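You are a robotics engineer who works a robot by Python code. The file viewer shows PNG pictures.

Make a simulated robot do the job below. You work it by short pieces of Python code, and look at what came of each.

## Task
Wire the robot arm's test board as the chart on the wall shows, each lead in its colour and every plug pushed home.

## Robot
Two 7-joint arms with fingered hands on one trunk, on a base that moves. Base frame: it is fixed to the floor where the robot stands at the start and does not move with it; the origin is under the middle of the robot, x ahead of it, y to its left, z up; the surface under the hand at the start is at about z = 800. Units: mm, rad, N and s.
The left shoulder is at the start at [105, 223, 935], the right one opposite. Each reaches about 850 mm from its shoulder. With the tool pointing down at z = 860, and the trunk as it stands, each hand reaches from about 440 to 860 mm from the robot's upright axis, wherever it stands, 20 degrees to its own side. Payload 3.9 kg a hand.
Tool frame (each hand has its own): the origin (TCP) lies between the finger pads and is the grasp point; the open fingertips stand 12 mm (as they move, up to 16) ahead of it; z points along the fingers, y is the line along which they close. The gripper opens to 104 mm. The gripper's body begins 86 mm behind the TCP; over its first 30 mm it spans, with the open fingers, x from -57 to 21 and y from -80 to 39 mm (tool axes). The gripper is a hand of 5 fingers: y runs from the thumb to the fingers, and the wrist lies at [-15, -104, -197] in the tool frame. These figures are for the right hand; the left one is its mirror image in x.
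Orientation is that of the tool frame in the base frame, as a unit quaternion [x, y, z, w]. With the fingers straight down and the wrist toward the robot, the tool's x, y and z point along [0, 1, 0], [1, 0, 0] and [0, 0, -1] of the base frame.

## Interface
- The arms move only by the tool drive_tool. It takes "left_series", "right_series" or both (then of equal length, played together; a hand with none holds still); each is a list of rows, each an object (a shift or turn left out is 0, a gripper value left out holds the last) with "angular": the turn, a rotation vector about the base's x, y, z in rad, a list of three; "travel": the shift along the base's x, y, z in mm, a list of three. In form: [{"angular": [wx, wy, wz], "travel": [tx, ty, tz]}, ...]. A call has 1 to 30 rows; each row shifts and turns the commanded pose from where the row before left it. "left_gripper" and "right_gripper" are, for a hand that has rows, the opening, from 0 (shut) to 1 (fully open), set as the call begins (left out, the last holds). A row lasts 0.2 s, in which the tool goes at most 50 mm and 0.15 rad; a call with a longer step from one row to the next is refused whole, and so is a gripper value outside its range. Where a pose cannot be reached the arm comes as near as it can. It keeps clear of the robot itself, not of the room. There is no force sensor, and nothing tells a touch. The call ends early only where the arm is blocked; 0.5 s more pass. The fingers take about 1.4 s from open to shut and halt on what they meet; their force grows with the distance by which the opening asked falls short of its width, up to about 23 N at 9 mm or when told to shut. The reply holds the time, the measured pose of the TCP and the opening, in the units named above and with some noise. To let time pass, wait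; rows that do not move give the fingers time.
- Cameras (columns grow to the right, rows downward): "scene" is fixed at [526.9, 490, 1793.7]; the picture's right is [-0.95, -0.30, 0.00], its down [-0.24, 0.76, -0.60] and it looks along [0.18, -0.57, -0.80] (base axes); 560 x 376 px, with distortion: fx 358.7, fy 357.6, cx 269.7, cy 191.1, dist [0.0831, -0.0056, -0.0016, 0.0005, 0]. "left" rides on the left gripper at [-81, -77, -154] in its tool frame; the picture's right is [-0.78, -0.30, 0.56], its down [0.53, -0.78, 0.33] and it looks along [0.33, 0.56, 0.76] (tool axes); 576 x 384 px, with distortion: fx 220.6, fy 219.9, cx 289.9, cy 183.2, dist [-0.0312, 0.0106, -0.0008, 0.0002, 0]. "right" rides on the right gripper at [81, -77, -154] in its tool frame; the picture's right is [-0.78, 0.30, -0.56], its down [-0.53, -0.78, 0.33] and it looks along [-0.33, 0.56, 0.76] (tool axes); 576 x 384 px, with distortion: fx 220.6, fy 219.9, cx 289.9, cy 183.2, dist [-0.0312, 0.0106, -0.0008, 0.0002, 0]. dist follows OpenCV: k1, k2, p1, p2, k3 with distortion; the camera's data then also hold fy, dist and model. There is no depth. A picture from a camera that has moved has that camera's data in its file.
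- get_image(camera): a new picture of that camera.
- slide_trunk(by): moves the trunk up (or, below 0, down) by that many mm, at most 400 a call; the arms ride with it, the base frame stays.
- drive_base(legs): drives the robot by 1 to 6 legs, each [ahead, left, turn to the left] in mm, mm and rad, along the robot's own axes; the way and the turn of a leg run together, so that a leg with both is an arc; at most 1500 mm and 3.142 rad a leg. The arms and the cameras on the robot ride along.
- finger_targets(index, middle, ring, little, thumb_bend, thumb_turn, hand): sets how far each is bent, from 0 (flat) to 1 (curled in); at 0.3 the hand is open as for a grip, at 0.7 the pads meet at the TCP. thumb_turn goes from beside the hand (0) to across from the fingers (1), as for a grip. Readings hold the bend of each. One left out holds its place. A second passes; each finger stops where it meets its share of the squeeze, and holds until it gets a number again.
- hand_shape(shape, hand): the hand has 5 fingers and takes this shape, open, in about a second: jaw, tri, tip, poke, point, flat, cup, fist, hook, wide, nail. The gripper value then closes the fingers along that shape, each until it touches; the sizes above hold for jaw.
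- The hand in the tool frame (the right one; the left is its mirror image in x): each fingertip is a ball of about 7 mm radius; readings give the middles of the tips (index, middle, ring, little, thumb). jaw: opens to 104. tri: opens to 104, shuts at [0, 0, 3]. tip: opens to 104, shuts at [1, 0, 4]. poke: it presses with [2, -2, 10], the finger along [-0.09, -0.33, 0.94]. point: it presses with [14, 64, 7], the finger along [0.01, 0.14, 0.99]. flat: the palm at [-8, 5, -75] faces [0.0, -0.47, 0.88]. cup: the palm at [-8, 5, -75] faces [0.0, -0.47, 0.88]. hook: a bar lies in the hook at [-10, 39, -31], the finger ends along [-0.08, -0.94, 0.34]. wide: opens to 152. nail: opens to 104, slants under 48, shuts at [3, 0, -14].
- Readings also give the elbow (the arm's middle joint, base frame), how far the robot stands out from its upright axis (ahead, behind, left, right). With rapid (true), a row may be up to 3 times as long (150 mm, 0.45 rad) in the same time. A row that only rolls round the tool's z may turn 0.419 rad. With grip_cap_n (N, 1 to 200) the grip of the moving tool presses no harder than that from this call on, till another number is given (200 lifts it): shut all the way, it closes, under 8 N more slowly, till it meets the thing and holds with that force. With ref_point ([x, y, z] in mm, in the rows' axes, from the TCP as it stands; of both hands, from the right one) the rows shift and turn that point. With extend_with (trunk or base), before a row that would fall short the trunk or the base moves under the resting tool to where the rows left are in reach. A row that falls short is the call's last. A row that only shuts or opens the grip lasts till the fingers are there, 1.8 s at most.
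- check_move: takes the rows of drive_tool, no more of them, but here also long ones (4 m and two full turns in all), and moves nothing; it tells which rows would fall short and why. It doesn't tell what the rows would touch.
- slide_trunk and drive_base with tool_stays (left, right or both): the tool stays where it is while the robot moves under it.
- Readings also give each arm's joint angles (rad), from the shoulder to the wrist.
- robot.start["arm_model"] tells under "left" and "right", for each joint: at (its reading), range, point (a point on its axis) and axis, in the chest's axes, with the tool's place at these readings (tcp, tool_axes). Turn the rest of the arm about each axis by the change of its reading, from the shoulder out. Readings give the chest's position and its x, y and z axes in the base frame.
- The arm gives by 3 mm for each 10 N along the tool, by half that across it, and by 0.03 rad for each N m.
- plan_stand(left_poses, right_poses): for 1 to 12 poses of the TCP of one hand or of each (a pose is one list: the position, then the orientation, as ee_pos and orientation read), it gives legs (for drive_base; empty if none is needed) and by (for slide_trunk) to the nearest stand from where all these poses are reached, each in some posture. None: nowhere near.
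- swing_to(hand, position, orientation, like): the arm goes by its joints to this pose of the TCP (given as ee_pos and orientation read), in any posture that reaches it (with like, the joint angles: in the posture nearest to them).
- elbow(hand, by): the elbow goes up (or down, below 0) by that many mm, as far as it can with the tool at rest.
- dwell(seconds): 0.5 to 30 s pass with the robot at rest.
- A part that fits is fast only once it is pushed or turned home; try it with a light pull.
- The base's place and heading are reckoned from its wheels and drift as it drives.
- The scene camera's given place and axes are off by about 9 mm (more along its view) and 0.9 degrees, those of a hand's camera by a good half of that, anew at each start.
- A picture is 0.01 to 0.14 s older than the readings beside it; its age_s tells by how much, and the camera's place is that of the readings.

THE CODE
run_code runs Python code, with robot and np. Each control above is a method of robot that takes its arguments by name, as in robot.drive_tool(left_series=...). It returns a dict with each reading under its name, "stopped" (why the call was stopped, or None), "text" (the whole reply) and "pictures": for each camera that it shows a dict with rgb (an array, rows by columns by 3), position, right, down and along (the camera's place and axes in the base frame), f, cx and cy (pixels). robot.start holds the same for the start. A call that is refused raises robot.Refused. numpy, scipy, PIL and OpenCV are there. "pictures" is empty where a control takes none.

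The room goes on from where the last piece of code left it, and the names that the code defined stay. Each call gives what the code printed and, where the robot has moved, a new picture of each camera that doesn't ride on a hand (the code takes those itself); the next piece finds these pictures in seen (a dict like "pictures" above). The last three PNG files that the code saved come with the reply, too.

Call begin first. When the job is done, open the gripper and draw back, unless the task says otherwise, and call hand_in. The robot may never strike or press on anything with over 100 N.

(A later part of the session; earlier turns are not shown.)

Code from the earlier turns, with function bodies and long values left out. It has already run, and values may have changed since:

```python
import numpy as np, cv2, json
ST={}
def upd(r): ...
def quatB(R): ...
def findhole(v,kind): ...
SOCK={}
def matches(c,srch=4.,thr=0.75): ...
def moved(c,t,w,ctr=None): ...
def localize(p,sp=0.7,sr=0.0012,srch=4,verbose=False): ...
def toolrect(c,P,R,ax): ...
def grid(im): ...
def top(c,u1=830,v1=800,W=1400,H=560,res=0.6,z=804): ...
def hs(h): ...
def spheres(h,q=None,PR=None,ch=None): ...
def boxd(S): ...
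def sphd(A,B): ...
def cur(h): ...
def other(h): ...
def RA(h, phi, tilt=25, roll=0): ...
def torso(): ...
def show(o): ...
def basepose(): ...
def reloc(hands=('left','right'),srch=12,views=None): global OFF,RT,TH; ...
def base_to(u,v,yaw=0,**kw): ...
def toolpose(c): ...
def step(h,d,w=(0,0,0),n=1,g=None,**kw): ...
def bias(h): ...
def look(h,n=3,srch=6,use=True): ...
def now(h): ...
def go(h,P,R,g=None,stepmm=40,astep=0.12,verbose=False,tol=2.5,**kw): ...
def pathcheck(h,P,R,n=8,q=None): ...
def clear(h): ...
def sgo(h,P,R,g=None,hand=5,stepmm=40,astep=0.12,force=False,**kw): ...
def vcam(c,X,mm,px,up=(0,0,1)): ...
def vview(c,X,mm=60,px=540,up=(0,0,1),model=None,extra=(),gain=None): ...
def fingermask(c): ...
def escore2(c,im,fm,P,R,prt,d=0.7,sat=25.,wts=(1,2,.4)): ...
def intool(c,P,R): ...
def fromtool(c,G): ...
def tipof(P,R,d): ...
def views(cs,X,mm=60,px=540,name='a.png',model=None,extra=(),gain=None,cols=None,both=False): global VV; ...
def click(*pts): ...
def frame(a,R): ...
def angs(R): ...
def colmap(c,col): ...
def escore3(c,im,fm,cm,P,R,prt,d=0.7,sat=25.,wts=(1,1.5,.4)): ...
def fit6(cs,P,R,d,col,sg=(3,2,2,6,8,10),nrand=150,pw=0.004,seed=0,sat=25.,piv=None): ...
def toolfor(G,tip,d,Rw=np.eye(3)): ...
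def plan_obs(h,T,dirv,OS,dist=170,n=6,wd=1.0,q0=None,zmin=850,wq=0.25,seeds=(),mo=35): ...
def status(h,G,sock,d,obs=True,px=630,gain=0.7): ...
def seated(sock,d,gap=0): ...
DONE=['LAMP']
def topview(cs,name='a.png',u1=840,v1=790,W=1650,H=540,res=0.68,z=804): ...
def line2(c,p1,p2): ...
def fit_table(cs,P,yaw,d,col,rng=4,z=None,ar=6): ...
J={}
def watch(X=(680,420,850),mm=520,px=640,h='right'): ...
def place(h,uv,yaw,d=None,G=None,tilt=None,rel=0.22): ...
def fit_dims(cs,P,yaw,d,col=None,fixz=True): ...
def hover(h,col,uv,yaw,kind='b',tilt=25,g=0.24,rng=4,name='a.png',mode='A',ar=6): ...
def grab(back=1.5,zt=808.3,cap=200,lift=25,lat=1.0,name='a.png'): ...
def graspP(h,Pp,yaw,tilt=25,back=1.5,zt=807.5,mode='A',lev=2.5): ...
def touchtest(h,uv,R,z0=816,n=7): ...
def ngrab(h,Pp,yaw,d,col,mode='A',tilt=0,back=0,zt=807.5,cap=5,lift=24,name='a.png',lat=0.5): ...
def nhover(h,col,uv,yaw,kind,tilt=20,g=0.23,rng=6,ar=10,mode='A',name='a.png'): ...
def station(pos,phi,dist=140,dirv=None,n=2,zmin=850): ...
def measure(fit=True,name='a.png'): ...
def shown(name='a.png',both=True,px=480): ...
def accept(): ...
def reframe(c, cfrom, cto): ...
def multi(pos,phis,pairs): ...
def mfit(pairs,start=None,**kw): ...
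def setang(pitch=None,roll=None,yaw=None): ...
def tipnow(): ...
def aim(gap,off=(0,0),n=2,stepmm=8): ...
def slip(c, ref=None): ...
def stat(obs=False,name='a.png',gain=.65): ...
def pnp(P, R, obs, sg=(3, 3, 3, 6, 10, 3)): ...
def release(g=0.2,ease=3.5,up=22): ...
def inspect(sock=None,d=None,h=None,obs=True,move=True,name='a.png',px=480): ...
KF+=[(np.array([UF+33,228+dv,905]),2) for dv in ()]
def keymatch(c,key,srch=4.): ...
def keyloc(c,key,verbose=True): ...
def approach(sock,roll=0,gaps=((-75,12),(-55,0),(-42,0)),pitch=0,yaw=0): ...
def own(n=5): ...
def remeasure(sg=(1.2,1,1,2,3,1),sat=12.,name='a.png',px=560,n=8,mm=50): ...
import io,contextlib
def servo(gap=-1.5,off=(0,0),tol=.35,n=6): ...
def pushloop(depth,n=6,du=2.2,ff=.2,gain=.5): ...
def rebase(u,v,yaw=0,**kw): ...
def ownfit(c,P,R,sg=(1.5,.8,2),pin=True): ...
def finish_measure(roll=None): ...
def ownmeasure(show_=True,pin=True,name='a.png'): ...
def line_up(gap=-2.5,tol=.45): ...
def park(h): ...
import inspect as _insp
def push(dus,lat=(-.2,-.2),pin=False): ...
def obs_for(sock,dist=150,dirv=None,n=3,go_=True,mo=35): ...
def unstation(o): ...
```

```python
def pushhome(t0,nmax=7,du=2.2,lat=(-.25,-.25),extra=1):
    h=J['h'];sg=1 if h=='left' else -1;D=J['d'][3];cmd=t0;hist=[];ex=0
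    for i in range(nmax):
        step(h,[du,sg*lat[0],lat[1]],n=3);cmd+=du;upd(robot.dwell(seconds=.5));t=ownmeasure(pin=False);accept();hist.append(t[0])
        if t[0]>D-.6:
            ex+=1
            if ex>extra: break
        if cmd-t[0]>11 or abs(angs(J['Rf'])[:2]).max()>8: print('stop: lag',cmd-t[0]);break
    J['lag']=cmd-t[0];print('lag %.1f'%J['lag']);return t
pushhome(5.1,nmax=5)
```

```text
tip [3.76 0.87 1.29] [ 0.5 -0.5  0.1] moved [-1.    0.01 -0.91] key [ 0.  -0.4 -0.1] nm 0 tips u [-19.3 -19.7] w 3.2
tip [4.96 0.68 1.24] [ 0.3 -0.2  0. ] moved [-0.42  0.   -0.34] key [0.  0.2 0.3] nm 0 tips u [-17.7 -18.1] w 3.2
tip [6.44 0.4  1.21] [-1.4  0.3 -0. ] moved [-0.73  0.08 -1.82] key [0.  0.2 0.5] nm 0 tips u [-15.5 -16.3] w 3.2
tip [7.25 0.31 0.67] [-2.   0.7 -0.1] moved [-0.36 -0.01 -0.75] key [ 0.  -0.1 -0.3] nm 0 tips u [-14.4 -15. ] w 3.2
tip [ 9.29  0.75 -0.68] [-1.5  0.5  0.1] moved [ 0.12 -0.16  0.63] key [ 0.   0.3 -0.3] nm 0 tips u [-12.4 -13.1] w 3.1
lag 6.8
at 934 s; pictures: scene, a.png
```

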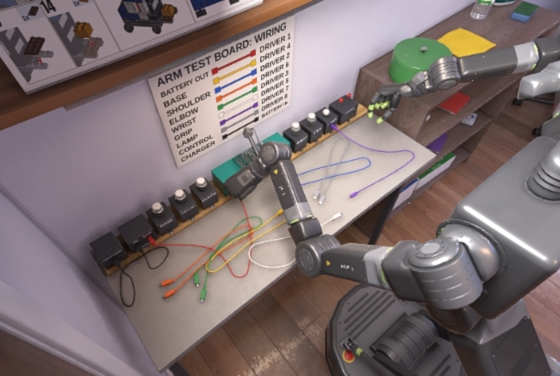

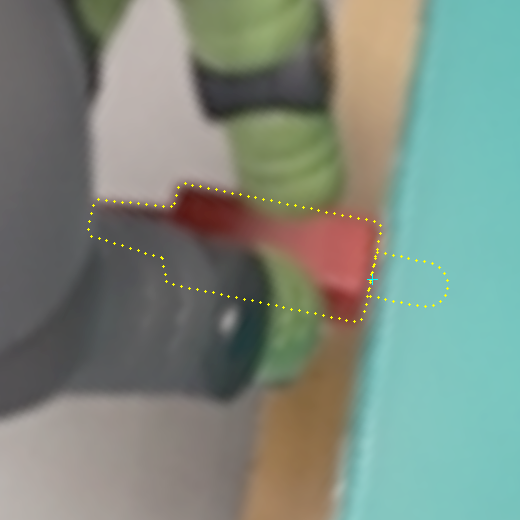

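```python
t=push([2.0],lat=(-.2,-.2))
def letgo(g=.19,lag=7):
    h=J['h'];sg=1 if h=='left' else -1
    step(h,[-(lag-1.5)/2,sg*.5,.5],n=2);release(g=g,ease=(lag-1.5)/2)
if t[0]>9: 
    letgo(lag=8);cs=inspect(obs=False,name='b.png')
```

```text
tip [ 9.64  0.69 -0.75] [-1.2  0.5  0. ] moved [-0.52 -0.04  0.19] key [0.  0.  0.1] nm 0 tips u [-11.6 -12.3] w 3.1
[7]
at 941 s; pictures: scene, a.png, b.png
```

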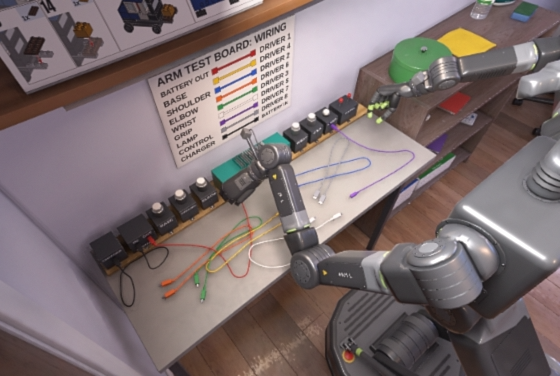

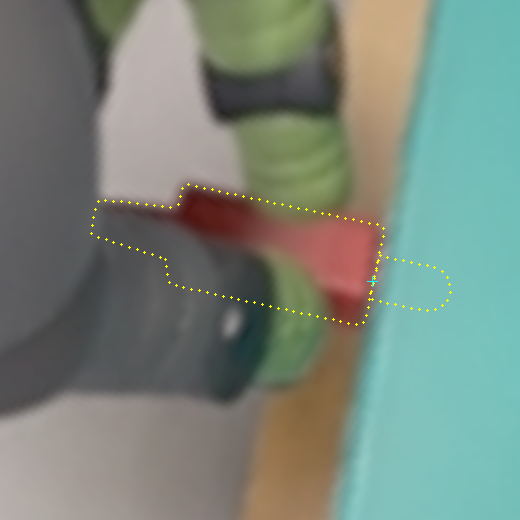

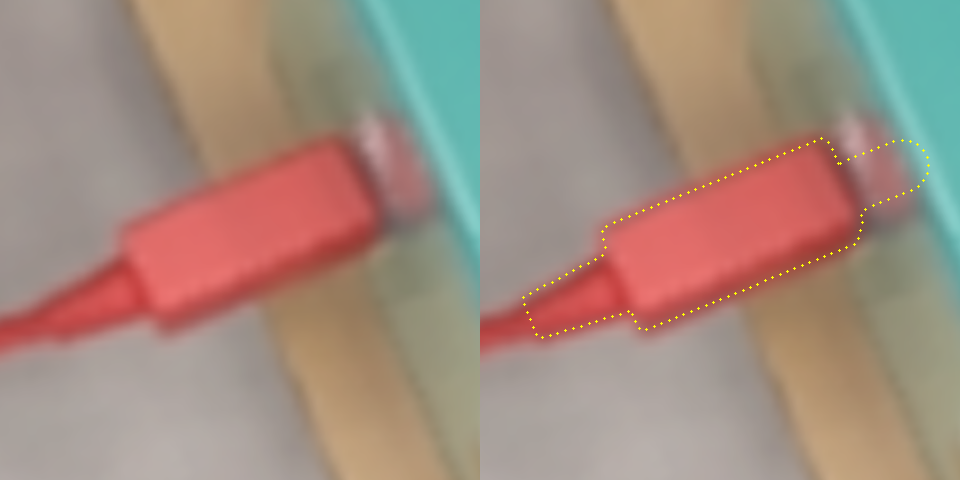

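```python
DONE.append('D1')
p,R=now('left');sgo('left',[720,380,940],R);c0=look('left')
sgo('left',[640,400,960],RA('left',-75,28));c1=look('left');c2=look('right');print(c0['nm'],c1['nm'],c2['nm'])
topview([c0,c1,c2],v1=700,W=1500,H=800,res=.42);
```

```text
left -> [720. 381. 939.] clear [107.  69. 339.] q [ 0.65  0.16 -0.12  1.83 -0.47 -2.01  1.48]
left -> [639. 401. 959.] clear [148. 131. 462.] q [ 0.37  0.47  0.4   2.06  0.79 -1.76  0.46]
22 59 56
at 946 s; pictures: scene, a.png
```

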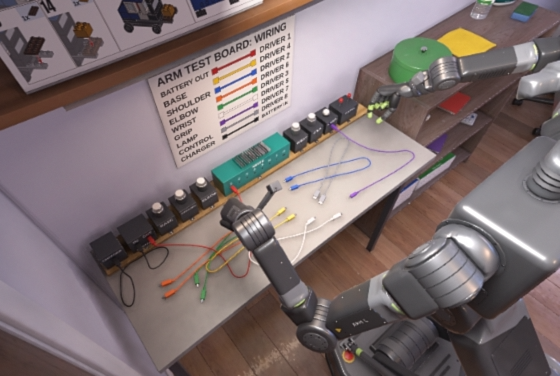

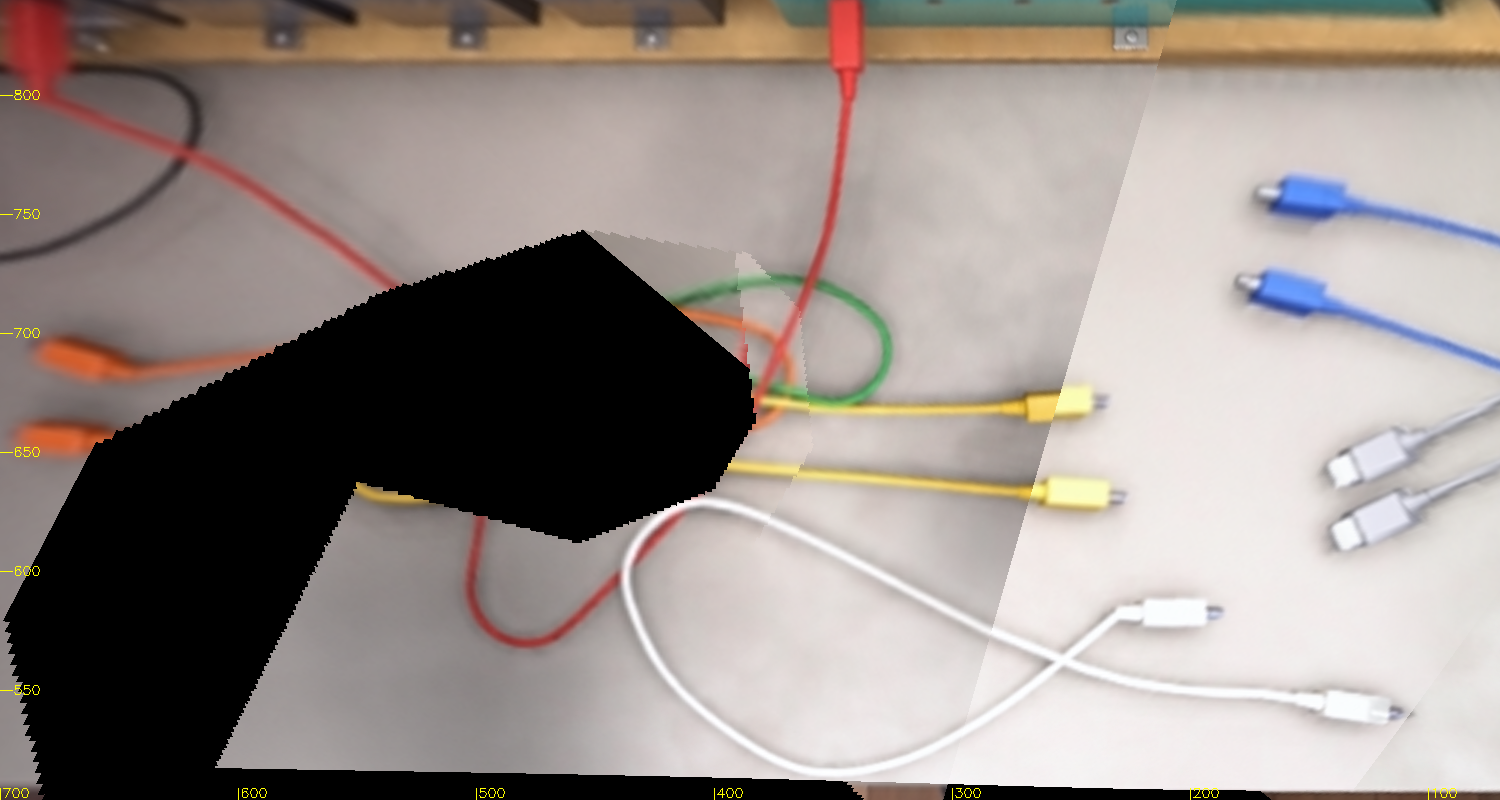

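```python
sgo('left',[640,560,930],RA('left',-75,28));c1=look('left',6);print(c1['nm'])
topview([c1],v1=640,u1=790,W=1500,H=950,res=.27);
```

```text
left -> [641. 560. 929.] clear [ 83.  99. 499.] q [ 0.36  0.66  0.61  1.6   0.96 -1.63  0.07]
40
at 949 s; pictures: scene, a.png
```

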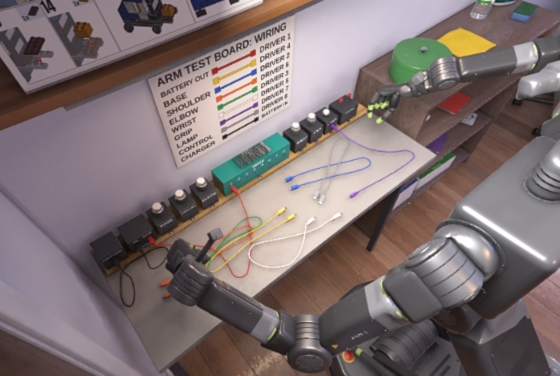

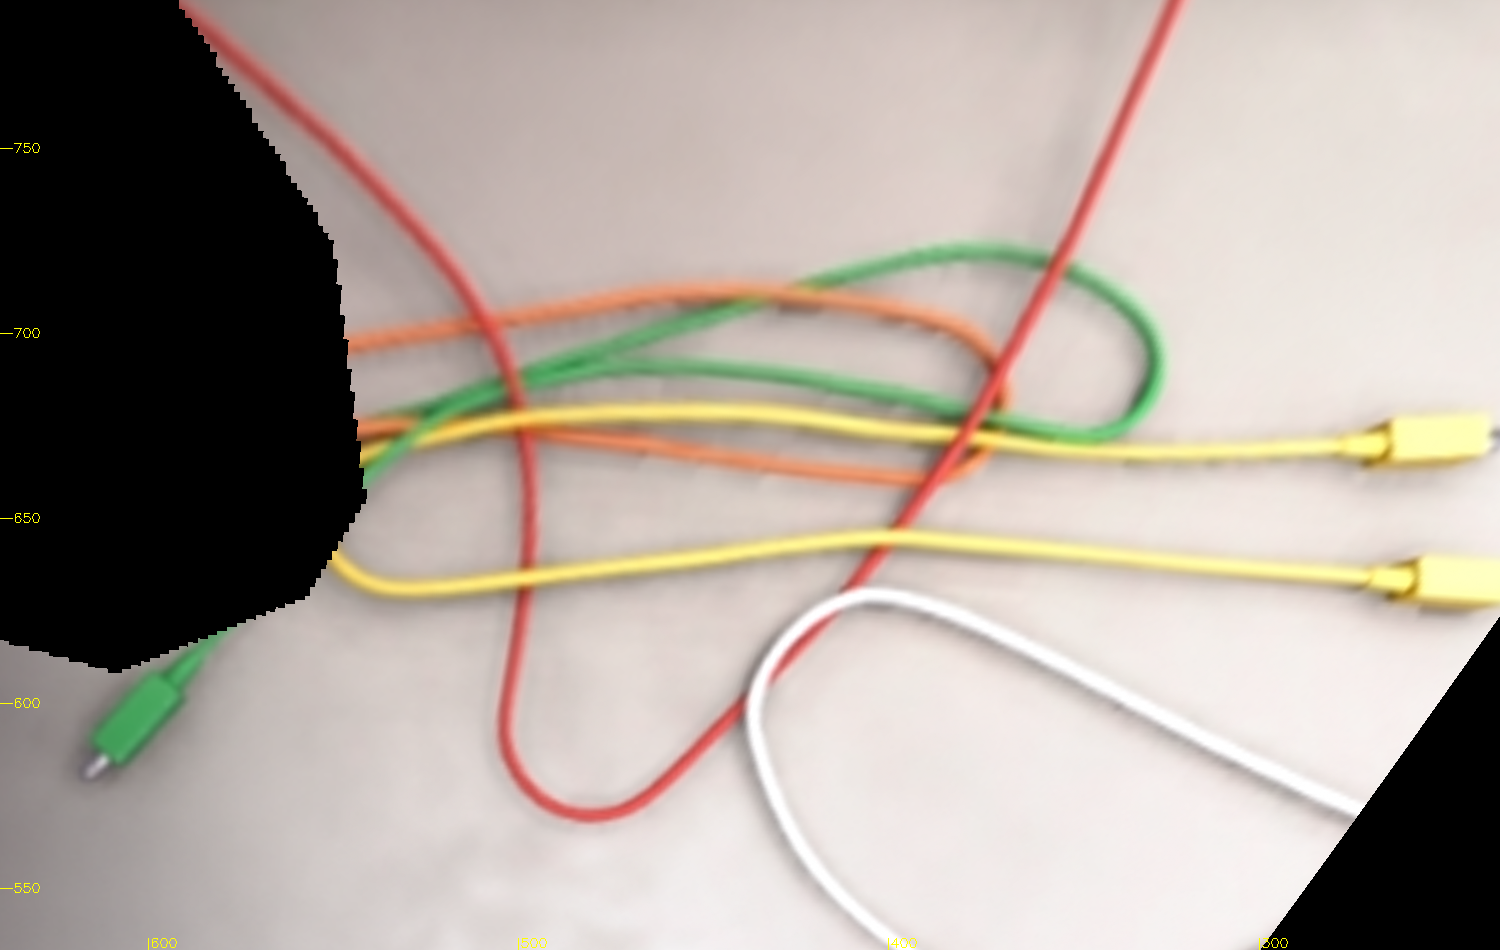

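```python
sgo('left',[660,330,930],RA('left',-85,25))
hover('left','yellow',(670.5,254),-86,rng=5)
```

```text
left -> [660. 331. 931.] clear [121. 117. 401.] q [ 0.4   0.41  0.2   2.03  0.74 -1.69  0.4 ]
left -> [666. 296. 874.] clear [ 64. 115. 378.] q [ 0.28  0.32  0.13  2.01  0.63 -1.5   0.33]
plug [670.2 257.2] yaw -84.5 score 0.48
matches 49 48 bias [-0.2 -0.3  1.3] clear [ 28. 104. 380.]
at 953 s; pictures: scene, a.png
```

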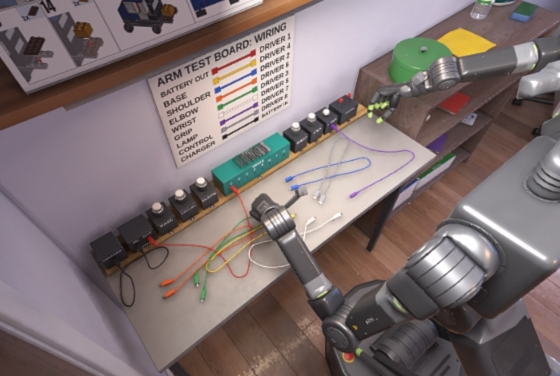

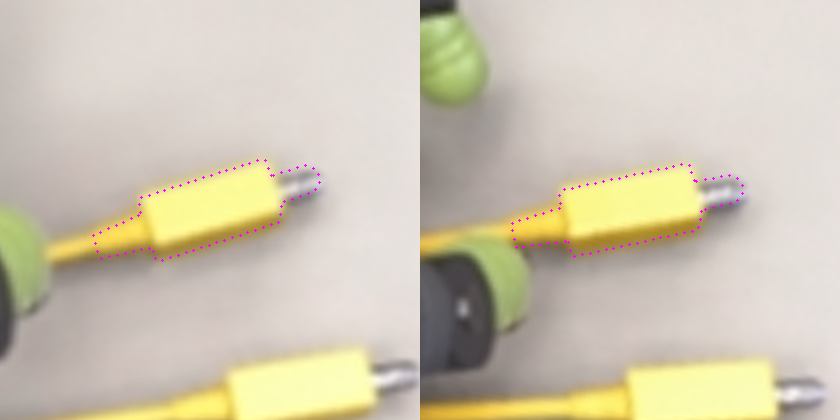

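```python
grab(back=2.5,zt=808.8,name='b.png')
assert ST['left_width']>3
station((690,280,870),-85)
```

```text
tips [[690.9, 262.7, 812.1], [652.6, 258.4, 811.9]]
width 6.4 [-2.5, 8.2, 4.0] [-0.5, -11.9, 3.3]
left -> [689. 287. 879.] clear [ 68. 106. 366.] q [ 0.34  0.28  0.09  1.95  0.57 -1.5   0.35]
cost 0.2 D 141 env 30 oth 38 q [ 1.45  0.01 -1.91  1.13  0.37 -0.21  0.56] P [785. 236. 863.] cam [620. 153. 910.] uv [259. 107.]
right -> [784. 237. 862.] clear [ 32. 167.  40.] q [ 1.53 -0.01 -2.04  1.15  0.1  -0.2   0.97]
matches 30 23 width 6.2
fit6 d [ 0.6 -0.2  0.3  0.4 -2.6  4.3] scores [0.445 0.444 0.444]
tip [691.67 258.92 870.68] [-84.7  -2.7   4. ]
at 967 s; pictures: scene, b.png, a.png
```

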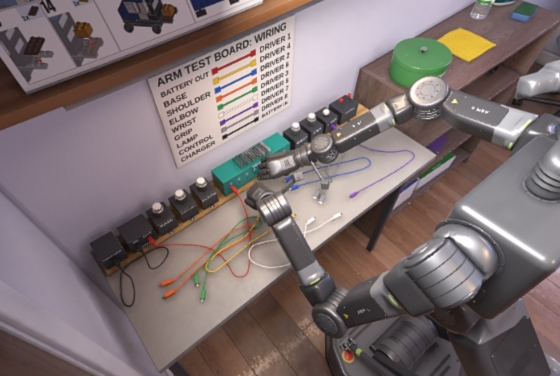

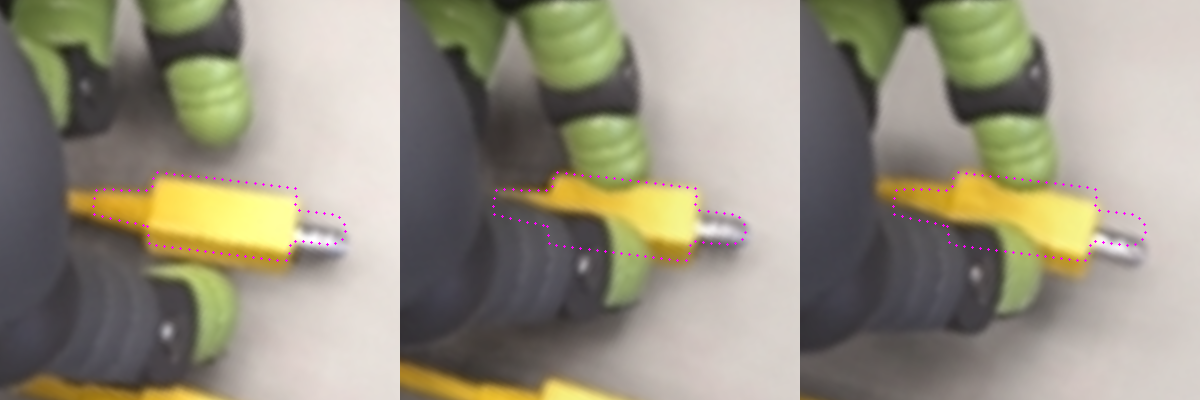

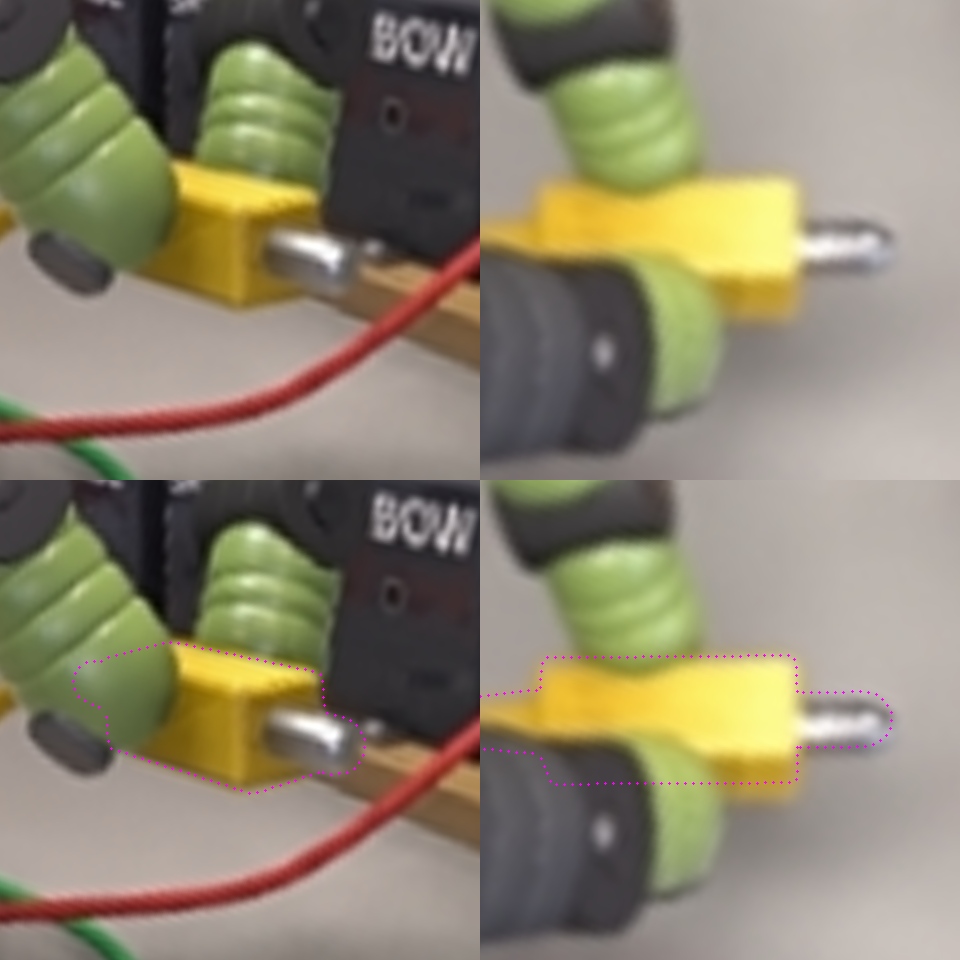

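```python
finish_measure();unstation('right')
approach('D4');line_up()
```

```text
fit6 d [ 0.  -0.   0.  -0.  -0.1  0.1] scores [0.446 0.446 0.446]
ownfit [0.15 0.09 0.48] [-84.3  -3.    4.1]
right -> [760. 127. 923.] clear [ 65. 196. 145.] q [ 1.73  0.35 -2.08  1.6   0.08 -0.24  1.  ]
right -> [ 670. -129.  980.] clear [164. 221. 363.] q [ 2.02  1.1  -2.11  2.05  1.25 -0.61  1.29]
left -> [722. 243. 866.] clear [ 56.  67. 215.] q [ 0.61 -0.02 -0.41  1.65 -0.57 -2.02  1.78]
gap -75 matches 22 bias [-0.7  0.9  0.9]
gap -55 matches 16 bias [0.1 0.2 0.3]
gap -42 matches 15 bias [0.1 1.4 0.3]
tip [-7.   0.3  0.1]
tip [-7.88 -0.51 -1.11] [-1.3  0.5 -0.1] moved [ 0.02 -1.2  -1.59] key [-0.9  0.8 -0.5] nm 0 tips u [-34.  -34.1] w 5.1
tip [-0.86 -0.13  0.93] [ 0.4 -0.2 -0.1] moved [0.6  0.03 1.9 ] key [] nm 0 tips u [-27.6 -26.2] w 5.2
tip [-2.31  0.44 -0.72] [ 1.2 -0.5  0. ] moved [ 0.01 -0.01  0.78] key [] nm 0 tips u [-29.  -27.7] w 5.2
tip [-4.18  0.36  0.44] [ 1.3 -0.5  0.1] moved [-0.03 -0.09  0.28] key [-1.   0.6  0.4] nm 0 tips u [-30.8 -29.5] w 5.2
tip [-2.58 -0.78  0.58] [-0.5  0.2 -0.1] moved [-0.51 -0.18 -2.03] key [] nm 0 tips u [-28.8 -28.5] w 5.1
tip [-1.71  0.04 -0.82] [-1.   0.3 -0.3] moved [ 0.01  0.07 -0.44] key [] nm 0 tips u [-27.9 -27.7] w 5.1
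at 992 s; pictures: scene, a.png
```

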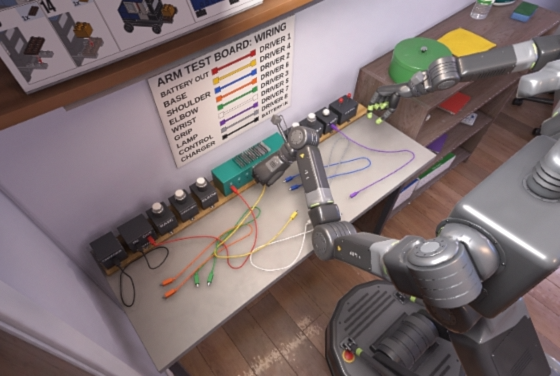

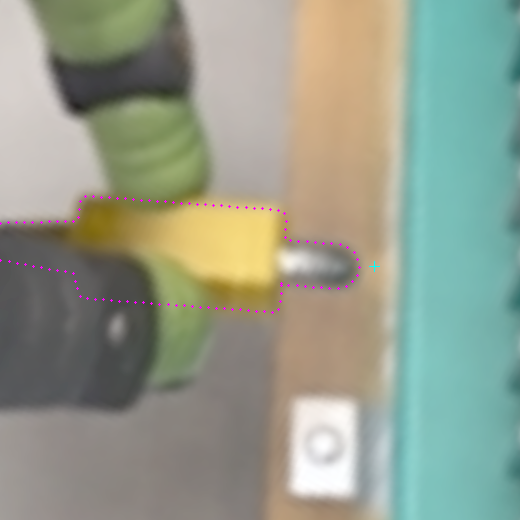

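```python
def avgtip(k=3):
    ts=[]
    for i in range(k):
        upd(robot.dwell(seconds=.5))
        with contextlib.redirect_stdout(io.StringIO()): ts.append(ownmeasure(show_=(i==k-1)))
        accept()
    ts=np.array(ts);print('avg tip',ts.mean(0).round(2),'sd',ts.std(0).round(2),angs(J['Rf']));return ts.mean(0)
def start(t=None,upto=3.5):
    t=avgtip() if t is None else t
    h=J['h'];du=-0.3-t[0];step(h,[max(du,0),-t[1]*.9,-t[2]*.9],n=3);upd(robot.dwell(seconds=.5));t=ownmeasure();accept()
    return push([2,2.2],lat=(0,0))
t=start()
```

```text
avg tip [-1.2   1.13 -0.39] sd [0.02 0.02 0.01] [ 0.9 -0.4 -0.1]
tip [-0.03 -1.08  0.42] [ 0.7 -0.3 -0. ] moved [-0.1  -0.08 -0.5 ] key [] nm 0 tips u [-26.7 -25.2] w 5.2
tip [ 1.08 -0.42 -0.73] [ 0.4 -0.2 -0. ] moved [-0.4   0.23 -0.05] key [] nm 0 tips u [-25.2 -24.4] w 5.1
tip [ 0.85  1.39 -0.55] [ 1.5 -0.6  0.1] moved [-0.61  0.31  1.24] key [] nm 0 tips u [-24.4 -23.4] w 5.8
at 1001 s; pictures: scene, a.png
```

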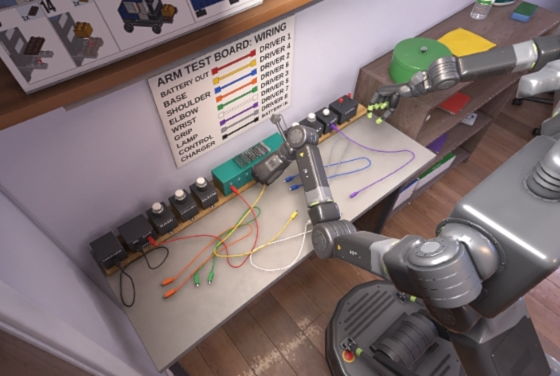

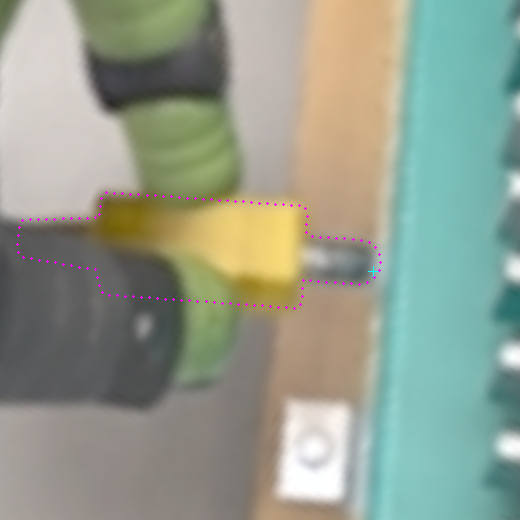

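```python
step('left',[-7,0,0],n=3);upd(robot.dwell(seconds=.5));t=ownmeasure();accept()
ob=obs_for('D4');print(pathcheck('right',ob['P'],ob['R']))
print(KF)
```

```text
tip [-6.02  0.43  1.06] [ 2.7 -1.   0.1] moved [-0.32  0.08  1.16] key [ 0.1 -0.1  0.8] nm 0 tips u [-31. -30.] w 6.3
holder {'ik': np.float64(0.03), 'hand': np.float64(8.31), 'arm': np.float64(74.92), 'oth': np.float64(215.07), 'q': array([ 0.78, -0.13, -0.24,  1.23, -0.62, -1.74,  1.74])}
cost 2.6 D 185 env 29 oth 33 q [ 0.75 -0.15 -0.35  0.9   2.3  -0.44 -2.7 ] P [887. 135. 943.] cam [713.  94. 879.] uv [ 61. 115.]
cost 3.3 D 207 env 27 oth 33 q [ 0.91  0.12 -0.88  0.98  0.08  0.32 -0.13] P [890. 117. 959.] cam [723.  63. 885.] uv [59. 59.]
{'ik': np.float64(0.011515388617271057), 'hand': np.float64(21.34023743899101), 'arm': np.float64(93.5349716139192), 'oth': np.float64(31.601641975960973), 'q': array([ 1.303,  0.135, -1.886,  0.903, -1.474, -0.756,  2.444])}
[(array([841.6, 767. , 874.5]), 0), (array([841.6, 706. , 874.5]), 0), (array([870.6, 767. , 874.5]), 0), (array([870.6, 706. , 874.5]), 0), (array([816.6, 736.5, 815.3]), 1), (array([841.6, 690. , 874.5]), 0), (array([841.6, 612.5, 874.5]), 0), (array([870.6, 690. , 874.5]), 0), (array([870.6, 612.5, 874.5]), 0), (array([816.6 , 651.25, 815.3 ]), 1), (array([841.6, 601. , 874.5]), 0), (array([841.6, 543. , 874.5]), 0), (array([870.6, 601. , 874.5]), 0), (array([870.6, 543. , 874.5]), 0), (array([816.6, 572. , 815.3]), 1), (array([841.6, 526.5, 874.5]), 0), (array([841.6, 468. , 874.5]), 0), (array([870.6, 526.5, 874.5]), 0), (array([870.6, 468. , 874.5]), 0), (array([816.6 , 497.25, 815.3 ]), 1), (array([841.6, 451.5, 874.5]), 0), (array([841.6, 393. , 874.5]), 0), (array([870.6, 451.5, 874.5]), 0), (array([870.6, 393. , 874.5]), 0), (array([816.6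 , 422.25, 815.3 ]), 1), (array([841.6, 366.5, 888. ]), 0), (array([841.6,  89. , 888. ]), 0), (array([870.6, 366.5, 888. ]), 0), (array([870.6,  89. , 888. ]), 0), (array([816.6 , 227.75, 815.3 ]), 1), (array([841.6,  62.7, 874.5]), 0), (array([841.6,   3.7, 874.5]), 0), (array([870.6,  62.7, 874.5]), 0), (array([870.6,   3.7, 874.5]), 0), (array([816.6,  33.2, 815.3]), 1), (array([841.6, -12. , 874.5]), 0), (array([841.6, -71. , 874.5]), 0), (array([870.6, -12. , 874.5]), 0), (array([870.6, -71. , 874.5]), 0), (array([816.6, -41.5, 815.3]), 1), (array([841.6, -87. , 874.5]), 0), (array([ 841.6, -146. ,  874.5]), 0), (array([870.6, -87. , 874.5]), 0), (array([ 870.6, -146. ,  874.5]), 0), (array([ 816.6, -116.5,  815.3]), 1), (array([ 841.6, -165. ,  874.5]), 0), (array([ 841.6, -256. ,  874.5]), 0), (array([ 870.6, -165. ,  874.5]), 0), (array([ 870.6, -256. ,  874.5]), 0), (array([ 816.6, -210.5,  815.3]), 1)]
at 1004 s; pictures: scene, a.png
```

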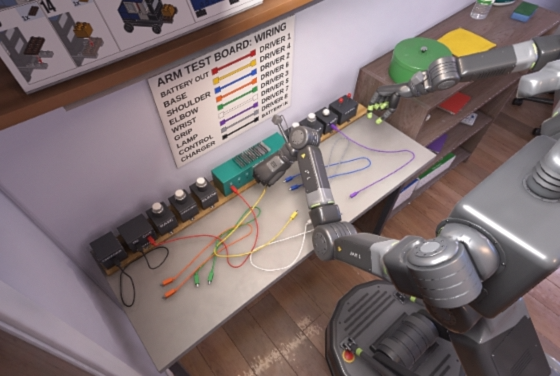

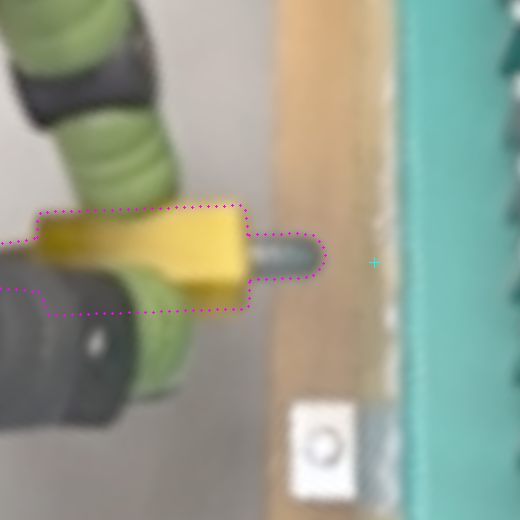

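```python
def obs_for(sock,dist=160,dirv=None,mo=32,n=1):
    h=J['h'];o=other(h);sg=1 if h=='right' else -1
    OS=[]
    for gp in (-12,10):
        P,R=toolfor(J['G'],SOCK[sock]+[gp,0,0],J['d']);pc=pathcheck(h,P,R);OS.append(spheres(h,pc['q']))
    ob=plan_obs(o,SOCK[sock]+[-10,0,0],dirv or [-.5,.84*sg,.2],np.concatenate(OS),dist=dist,n=n,q0=[0.95,0.15,-0.93,0.99,-0.02,0.35,0.0],zmin=850,wq=.4,mo=mo)
    show(ob[0]);pc=pathcheck(o,ob[0]['P'],ob[0]['R'],n=12);print({k:np.round(v,2) for k,v in pc.items()})
    return ob[0]
ob=obs_for('D4')
sgo('right',ob['P']+[-60,-40,20],ob['R']);sgo('right',ob['P'],ob['R']);upd(robot.dwell(seconds=.5))
remeasure(sg=(1.2,1,1,2,3,1))
```

```text
cost 0.7 D 182 env 29 oth 30 q [ 0.84  0.01 -0.74  0.92  0.03  0.31 -0.09] P [890. 135. 942.] cam [714.  97. 879.] uv [ 61. 105.]
{'ik': np.float64(0.01), 'hand': np.float64(18.37), 'arm': np.float64(96.12), 'oth': np.float64(30.21), 'q': array([ 1.3 ,  0.14, -1.87,  0.92, -1.44, -0.73,  2.37])}
Traceback (most recent call last):
  File "code142", line 10, in <module>
    sgo('right',ob['P']+[-60,-40,20],ob['R']);sgo('right',ob['P'],ob['R']);upd(robot.dwell(seconds=.5))
    ~~~^^^^^^^^^^^^^^^^^^^^^^^^^^^^^^^^^^^^^^
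  File "code32", line 15, in sgo
    if not force and (pc['hand']<hand or pc['arm']<5 or pc['oth']<10): raise RuntimeError('path %s %s'%(h,pc))
                                                                       ^^^^^^^^^^^^^^^^^^^^^^^^^^^^^^^^^^^^^^^
RuntimeError: path right {'ik': np.float64(0.009005034471782938), 'hand': np.float64(36.291395923374495), 'arm': np.float64(114.38140619547175), 'oth': np.float64(8.595897825289683), 'q': array([ 1.319,  0.395, -1.831,  1.378, -1.277, -0.76 ,  2.067])}
at 1004 s; pictures: none, as the robot has not moved
```

```python
def to_obs(ob):
    o=other(J['h']);sg=1 if o=='left' else -1
    sgo(o,ob['P']+[-30,sg*110,30],ob['R']);sgo(o,ob['P'],ob['R']);upd(robot.dwell(seconds=.5))
def from_obs(o):
    sg=1 if o=='left' else -1;b=basepose();p,R=now(o)
    sgo(o,p+[-30,sg*110,30],R);sgo(o,[670,b[1]+sg*190,980],RA(o,-sg*90,28))
to_obs(ob)
remeasure(sg=(1.2,1,1,2,3,1))
```

```text
right -> [859.  24. 973.] clear [ 38. 119.  79.] q [ 1.22  0.54 -1.6   1.34 -1.61 -0.59  2.31]
right -> [890. 135. 943.] clear [31. 91. 28.] q [ 1.19  0.17 -1.61  0.95 -1.66 -0.6   2.35]
keyloc 3 shift [-0.86 -1.35 -0.4 ] res [0.05 0.08]
fit6 d [ 1.7 -1.4  1.1 -2.1  1.1 -0.1] scores [0.462 0.462 0.462]
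matches 67 0 tip-sock [-4.61 -0.34  0.84] [0.6 0.3 0.1] w 4.7
at 1014 s; pictures: scene, a.png
```

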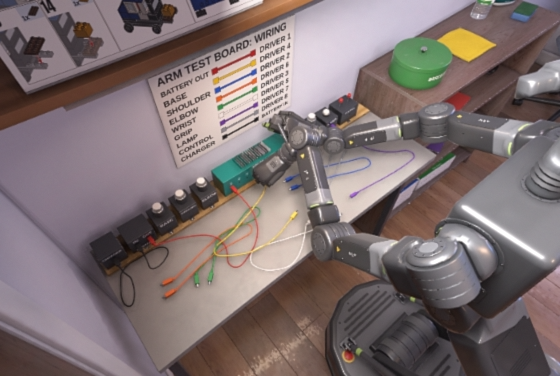

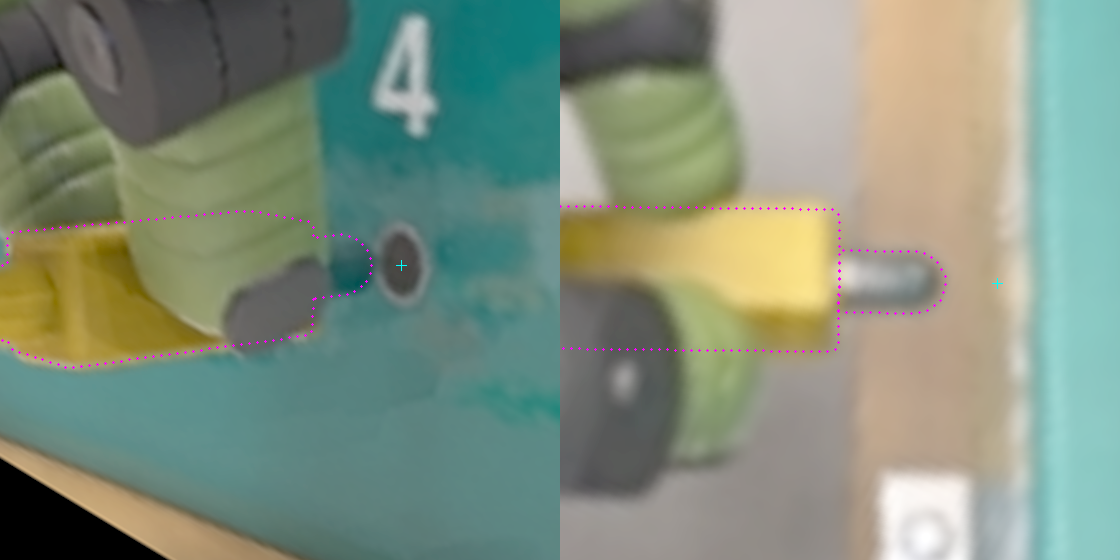

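```python
src=_insp.getsource(keyloc).replace("if len(ms)<3:","if len(ms)<3 and not any(m[1]==1 for m in ms):")
exec(src)
accept();remeasure(sg=(1,.7,.7,1,1.5,.5),n=6)
servo(gap=-1.5)
```

```text
keyloc 3 shift [-0.56 -1.24 -0.4 ] res [0.05 0.08]
fit6 d [ 0.  -0.1  0.  -0.1  0.  -0. ] scores [0.49 0.49 0.49]
matches 67 0 tip-sock [-4.56 -0.44  0.84] [0.5 0.3 0.1] w 4.7
err [ 3.06  0.44 -0.84] [0.5 0.3 0.1]
err [ 0.65 -0.23  0.22] [ 1.2  0.4 -0. ]
at 1017 s; pictures: scene, a.png
```

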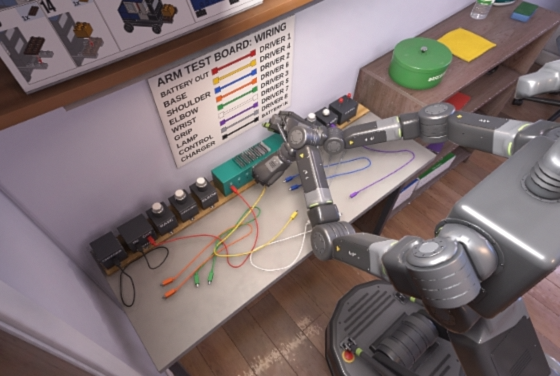

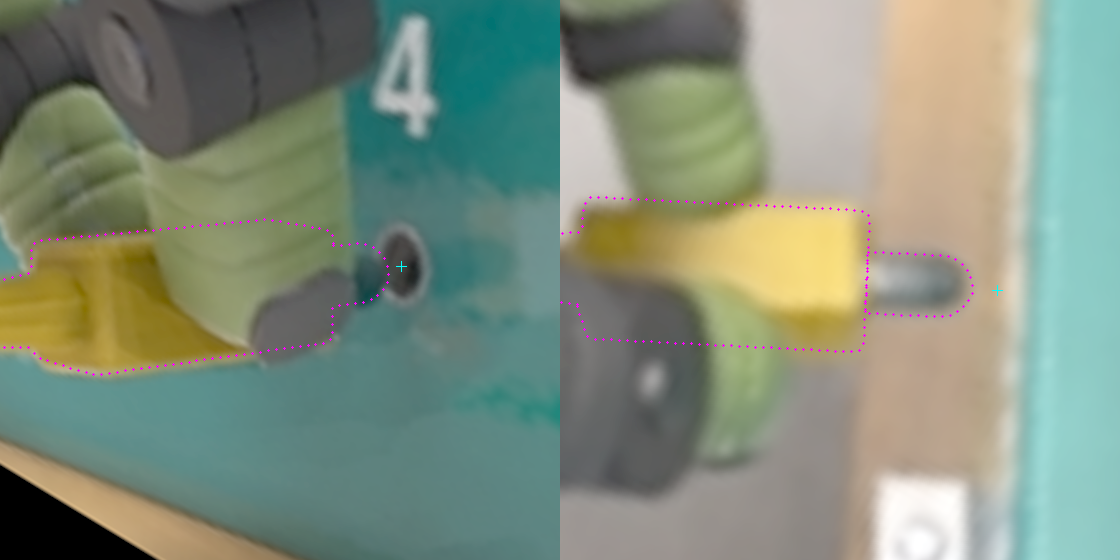

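```python
pushloop(9.5,n=5)
```

```text
depth [-0.39 -2.69 -1.16] [-1.7  1.5  0. ] tips u [-24.3 -25.6] w 4.3
depth [ 0.47 -0.77  0.07] [-0.3 -0.6 -0.1] tips u [-24.7 -24.3] w 5.5
depth [2.48 0.67 0.24] [ 1.1  0.4 -0.2] tips u [-22.1 -21.3] w 4.0
depth [ 2.97 -0.1   0.03] [ 1.7  0.6 -0.2] tips u [-20.7 -18.9] w 4.0
depth [ 4.34  1.42 -0.09] [ 1.1  1.2 -0.3] tips u [-19.3 -19.1] w 3.9
at 1026 s; pictures: scene, a.png
```

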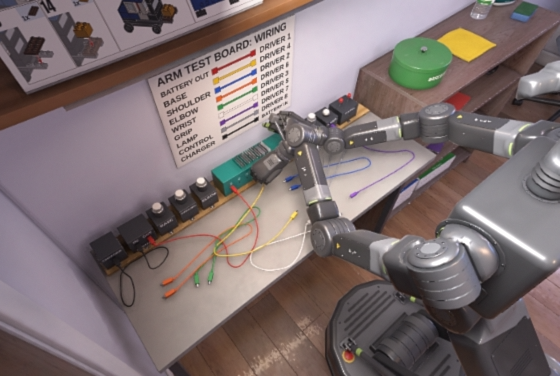

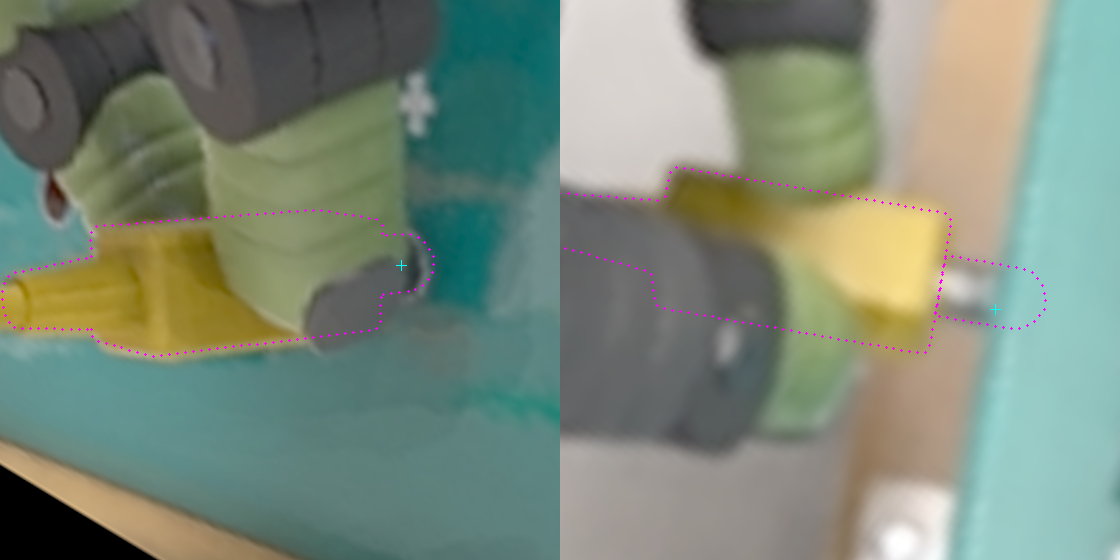

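```python
pushloop(9.5,n=5)
```

```text
depth [ 4.64  1.68 -0.38] [ 2.4  0.9 -0.3] tips u [-18.6 -19.6] w 3.9
depth [ 8.39  1.92 -0.53] [ 3.6 -0.4 -0.5] tips u [-15.8 -14.4] w 3.9
depth [ 8.79  1.25 -0.09] [ 4.   0.9 -0.5] tips u [-14.6 -13.8] w 3.9
depth [8.67 1.25 0.31] [ 4.6  0.6 -0.5] tips u [-13.7 -13.6] w 3.8
at 1031 s; pictures: scene, a.png
```

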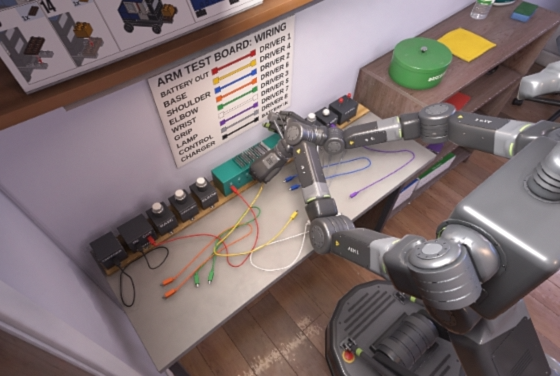

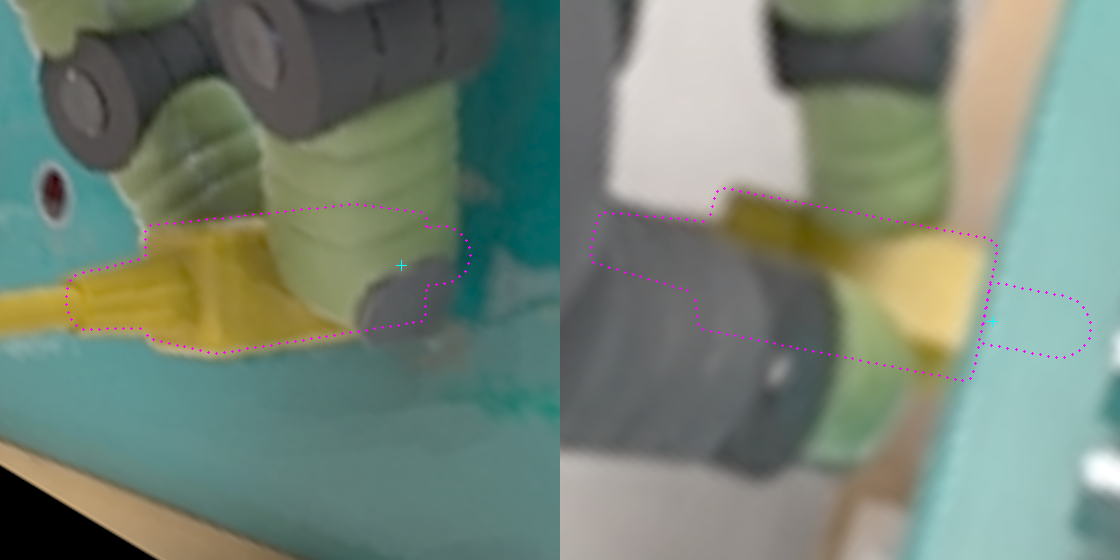

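```python
letgo(lag=8.5);cs=inspect(obs=True)
```

```text
[78, 5]
at 1037 s; pictures: scene, a.png
```

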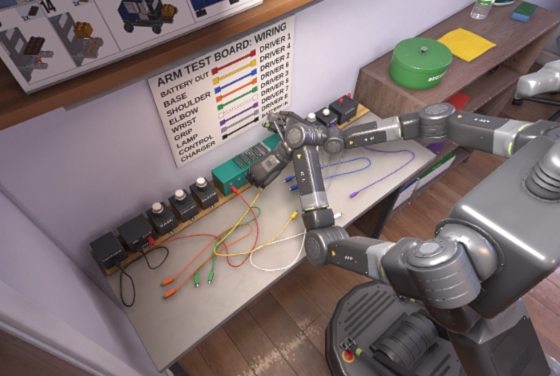

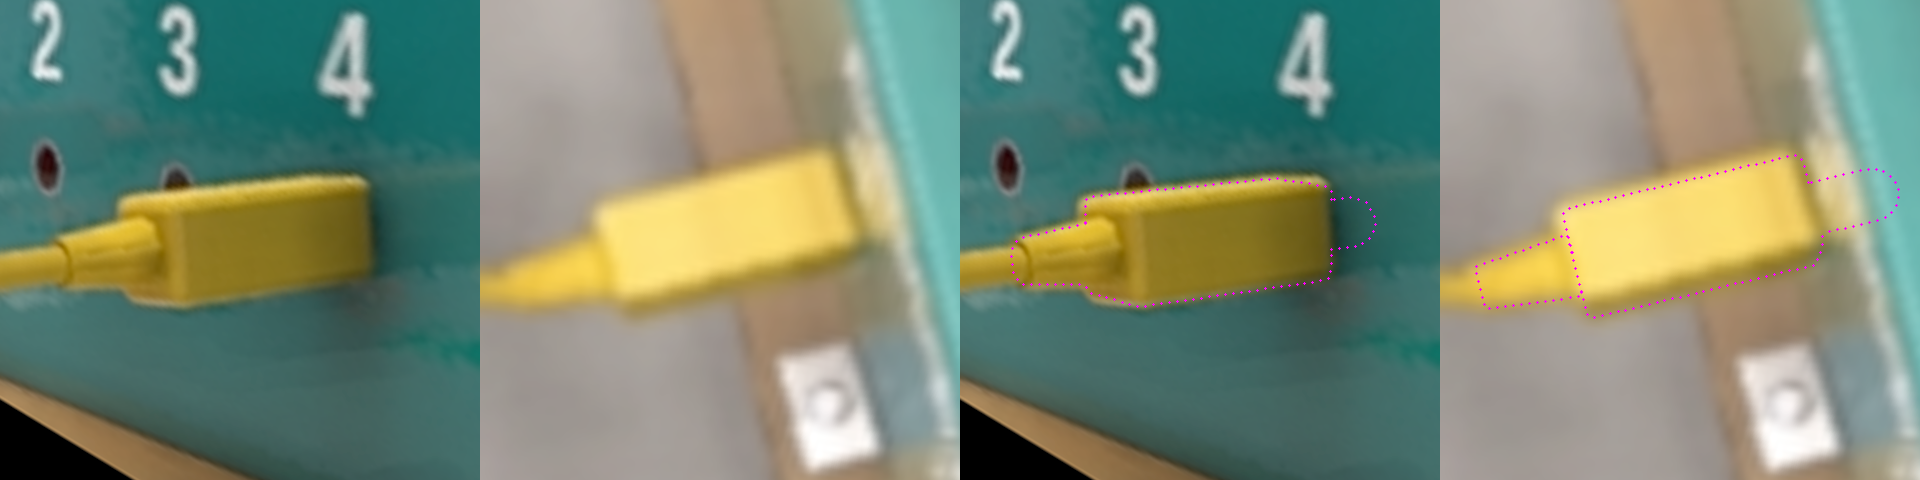

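```python
DONE.append('D4')
from_obs('right')
p,R=now('left');sgo('left',[720,300,940],R)
sgo('left',[630,360,930],RA('left',-80,28));c1=look('left');c2=look('right');print(c1['nm'],c2['nm'])
topview([c1,c2],v1=500,W=1500,H=800,res=.42);
```

```text
right -> [857.  24. 972.] clear [ 36. 119. 114.] q [ 1.22  0.54 -1.6   1.34 -1.62 -0.58  2.31]
right -> [ 670. -131.  979.] clear [162. 218. 248.] q [ 1.98  1.12 -2.06  2.05  1.24 -0.64  1.28]
left -> [723. 300. 940.] clear [106.  68. 255.] q [ 0.68 -0.12 -0.14  1.76 -0.77 -2.01  1.4 ]
left -> [630. 360. 930.] clear [118. 143. 431.] q [ 0.29  0.42  0.34  2.11  0.79 -1.7   0.43]
48 53
at 1051 s; pictures: scene, a.png
```

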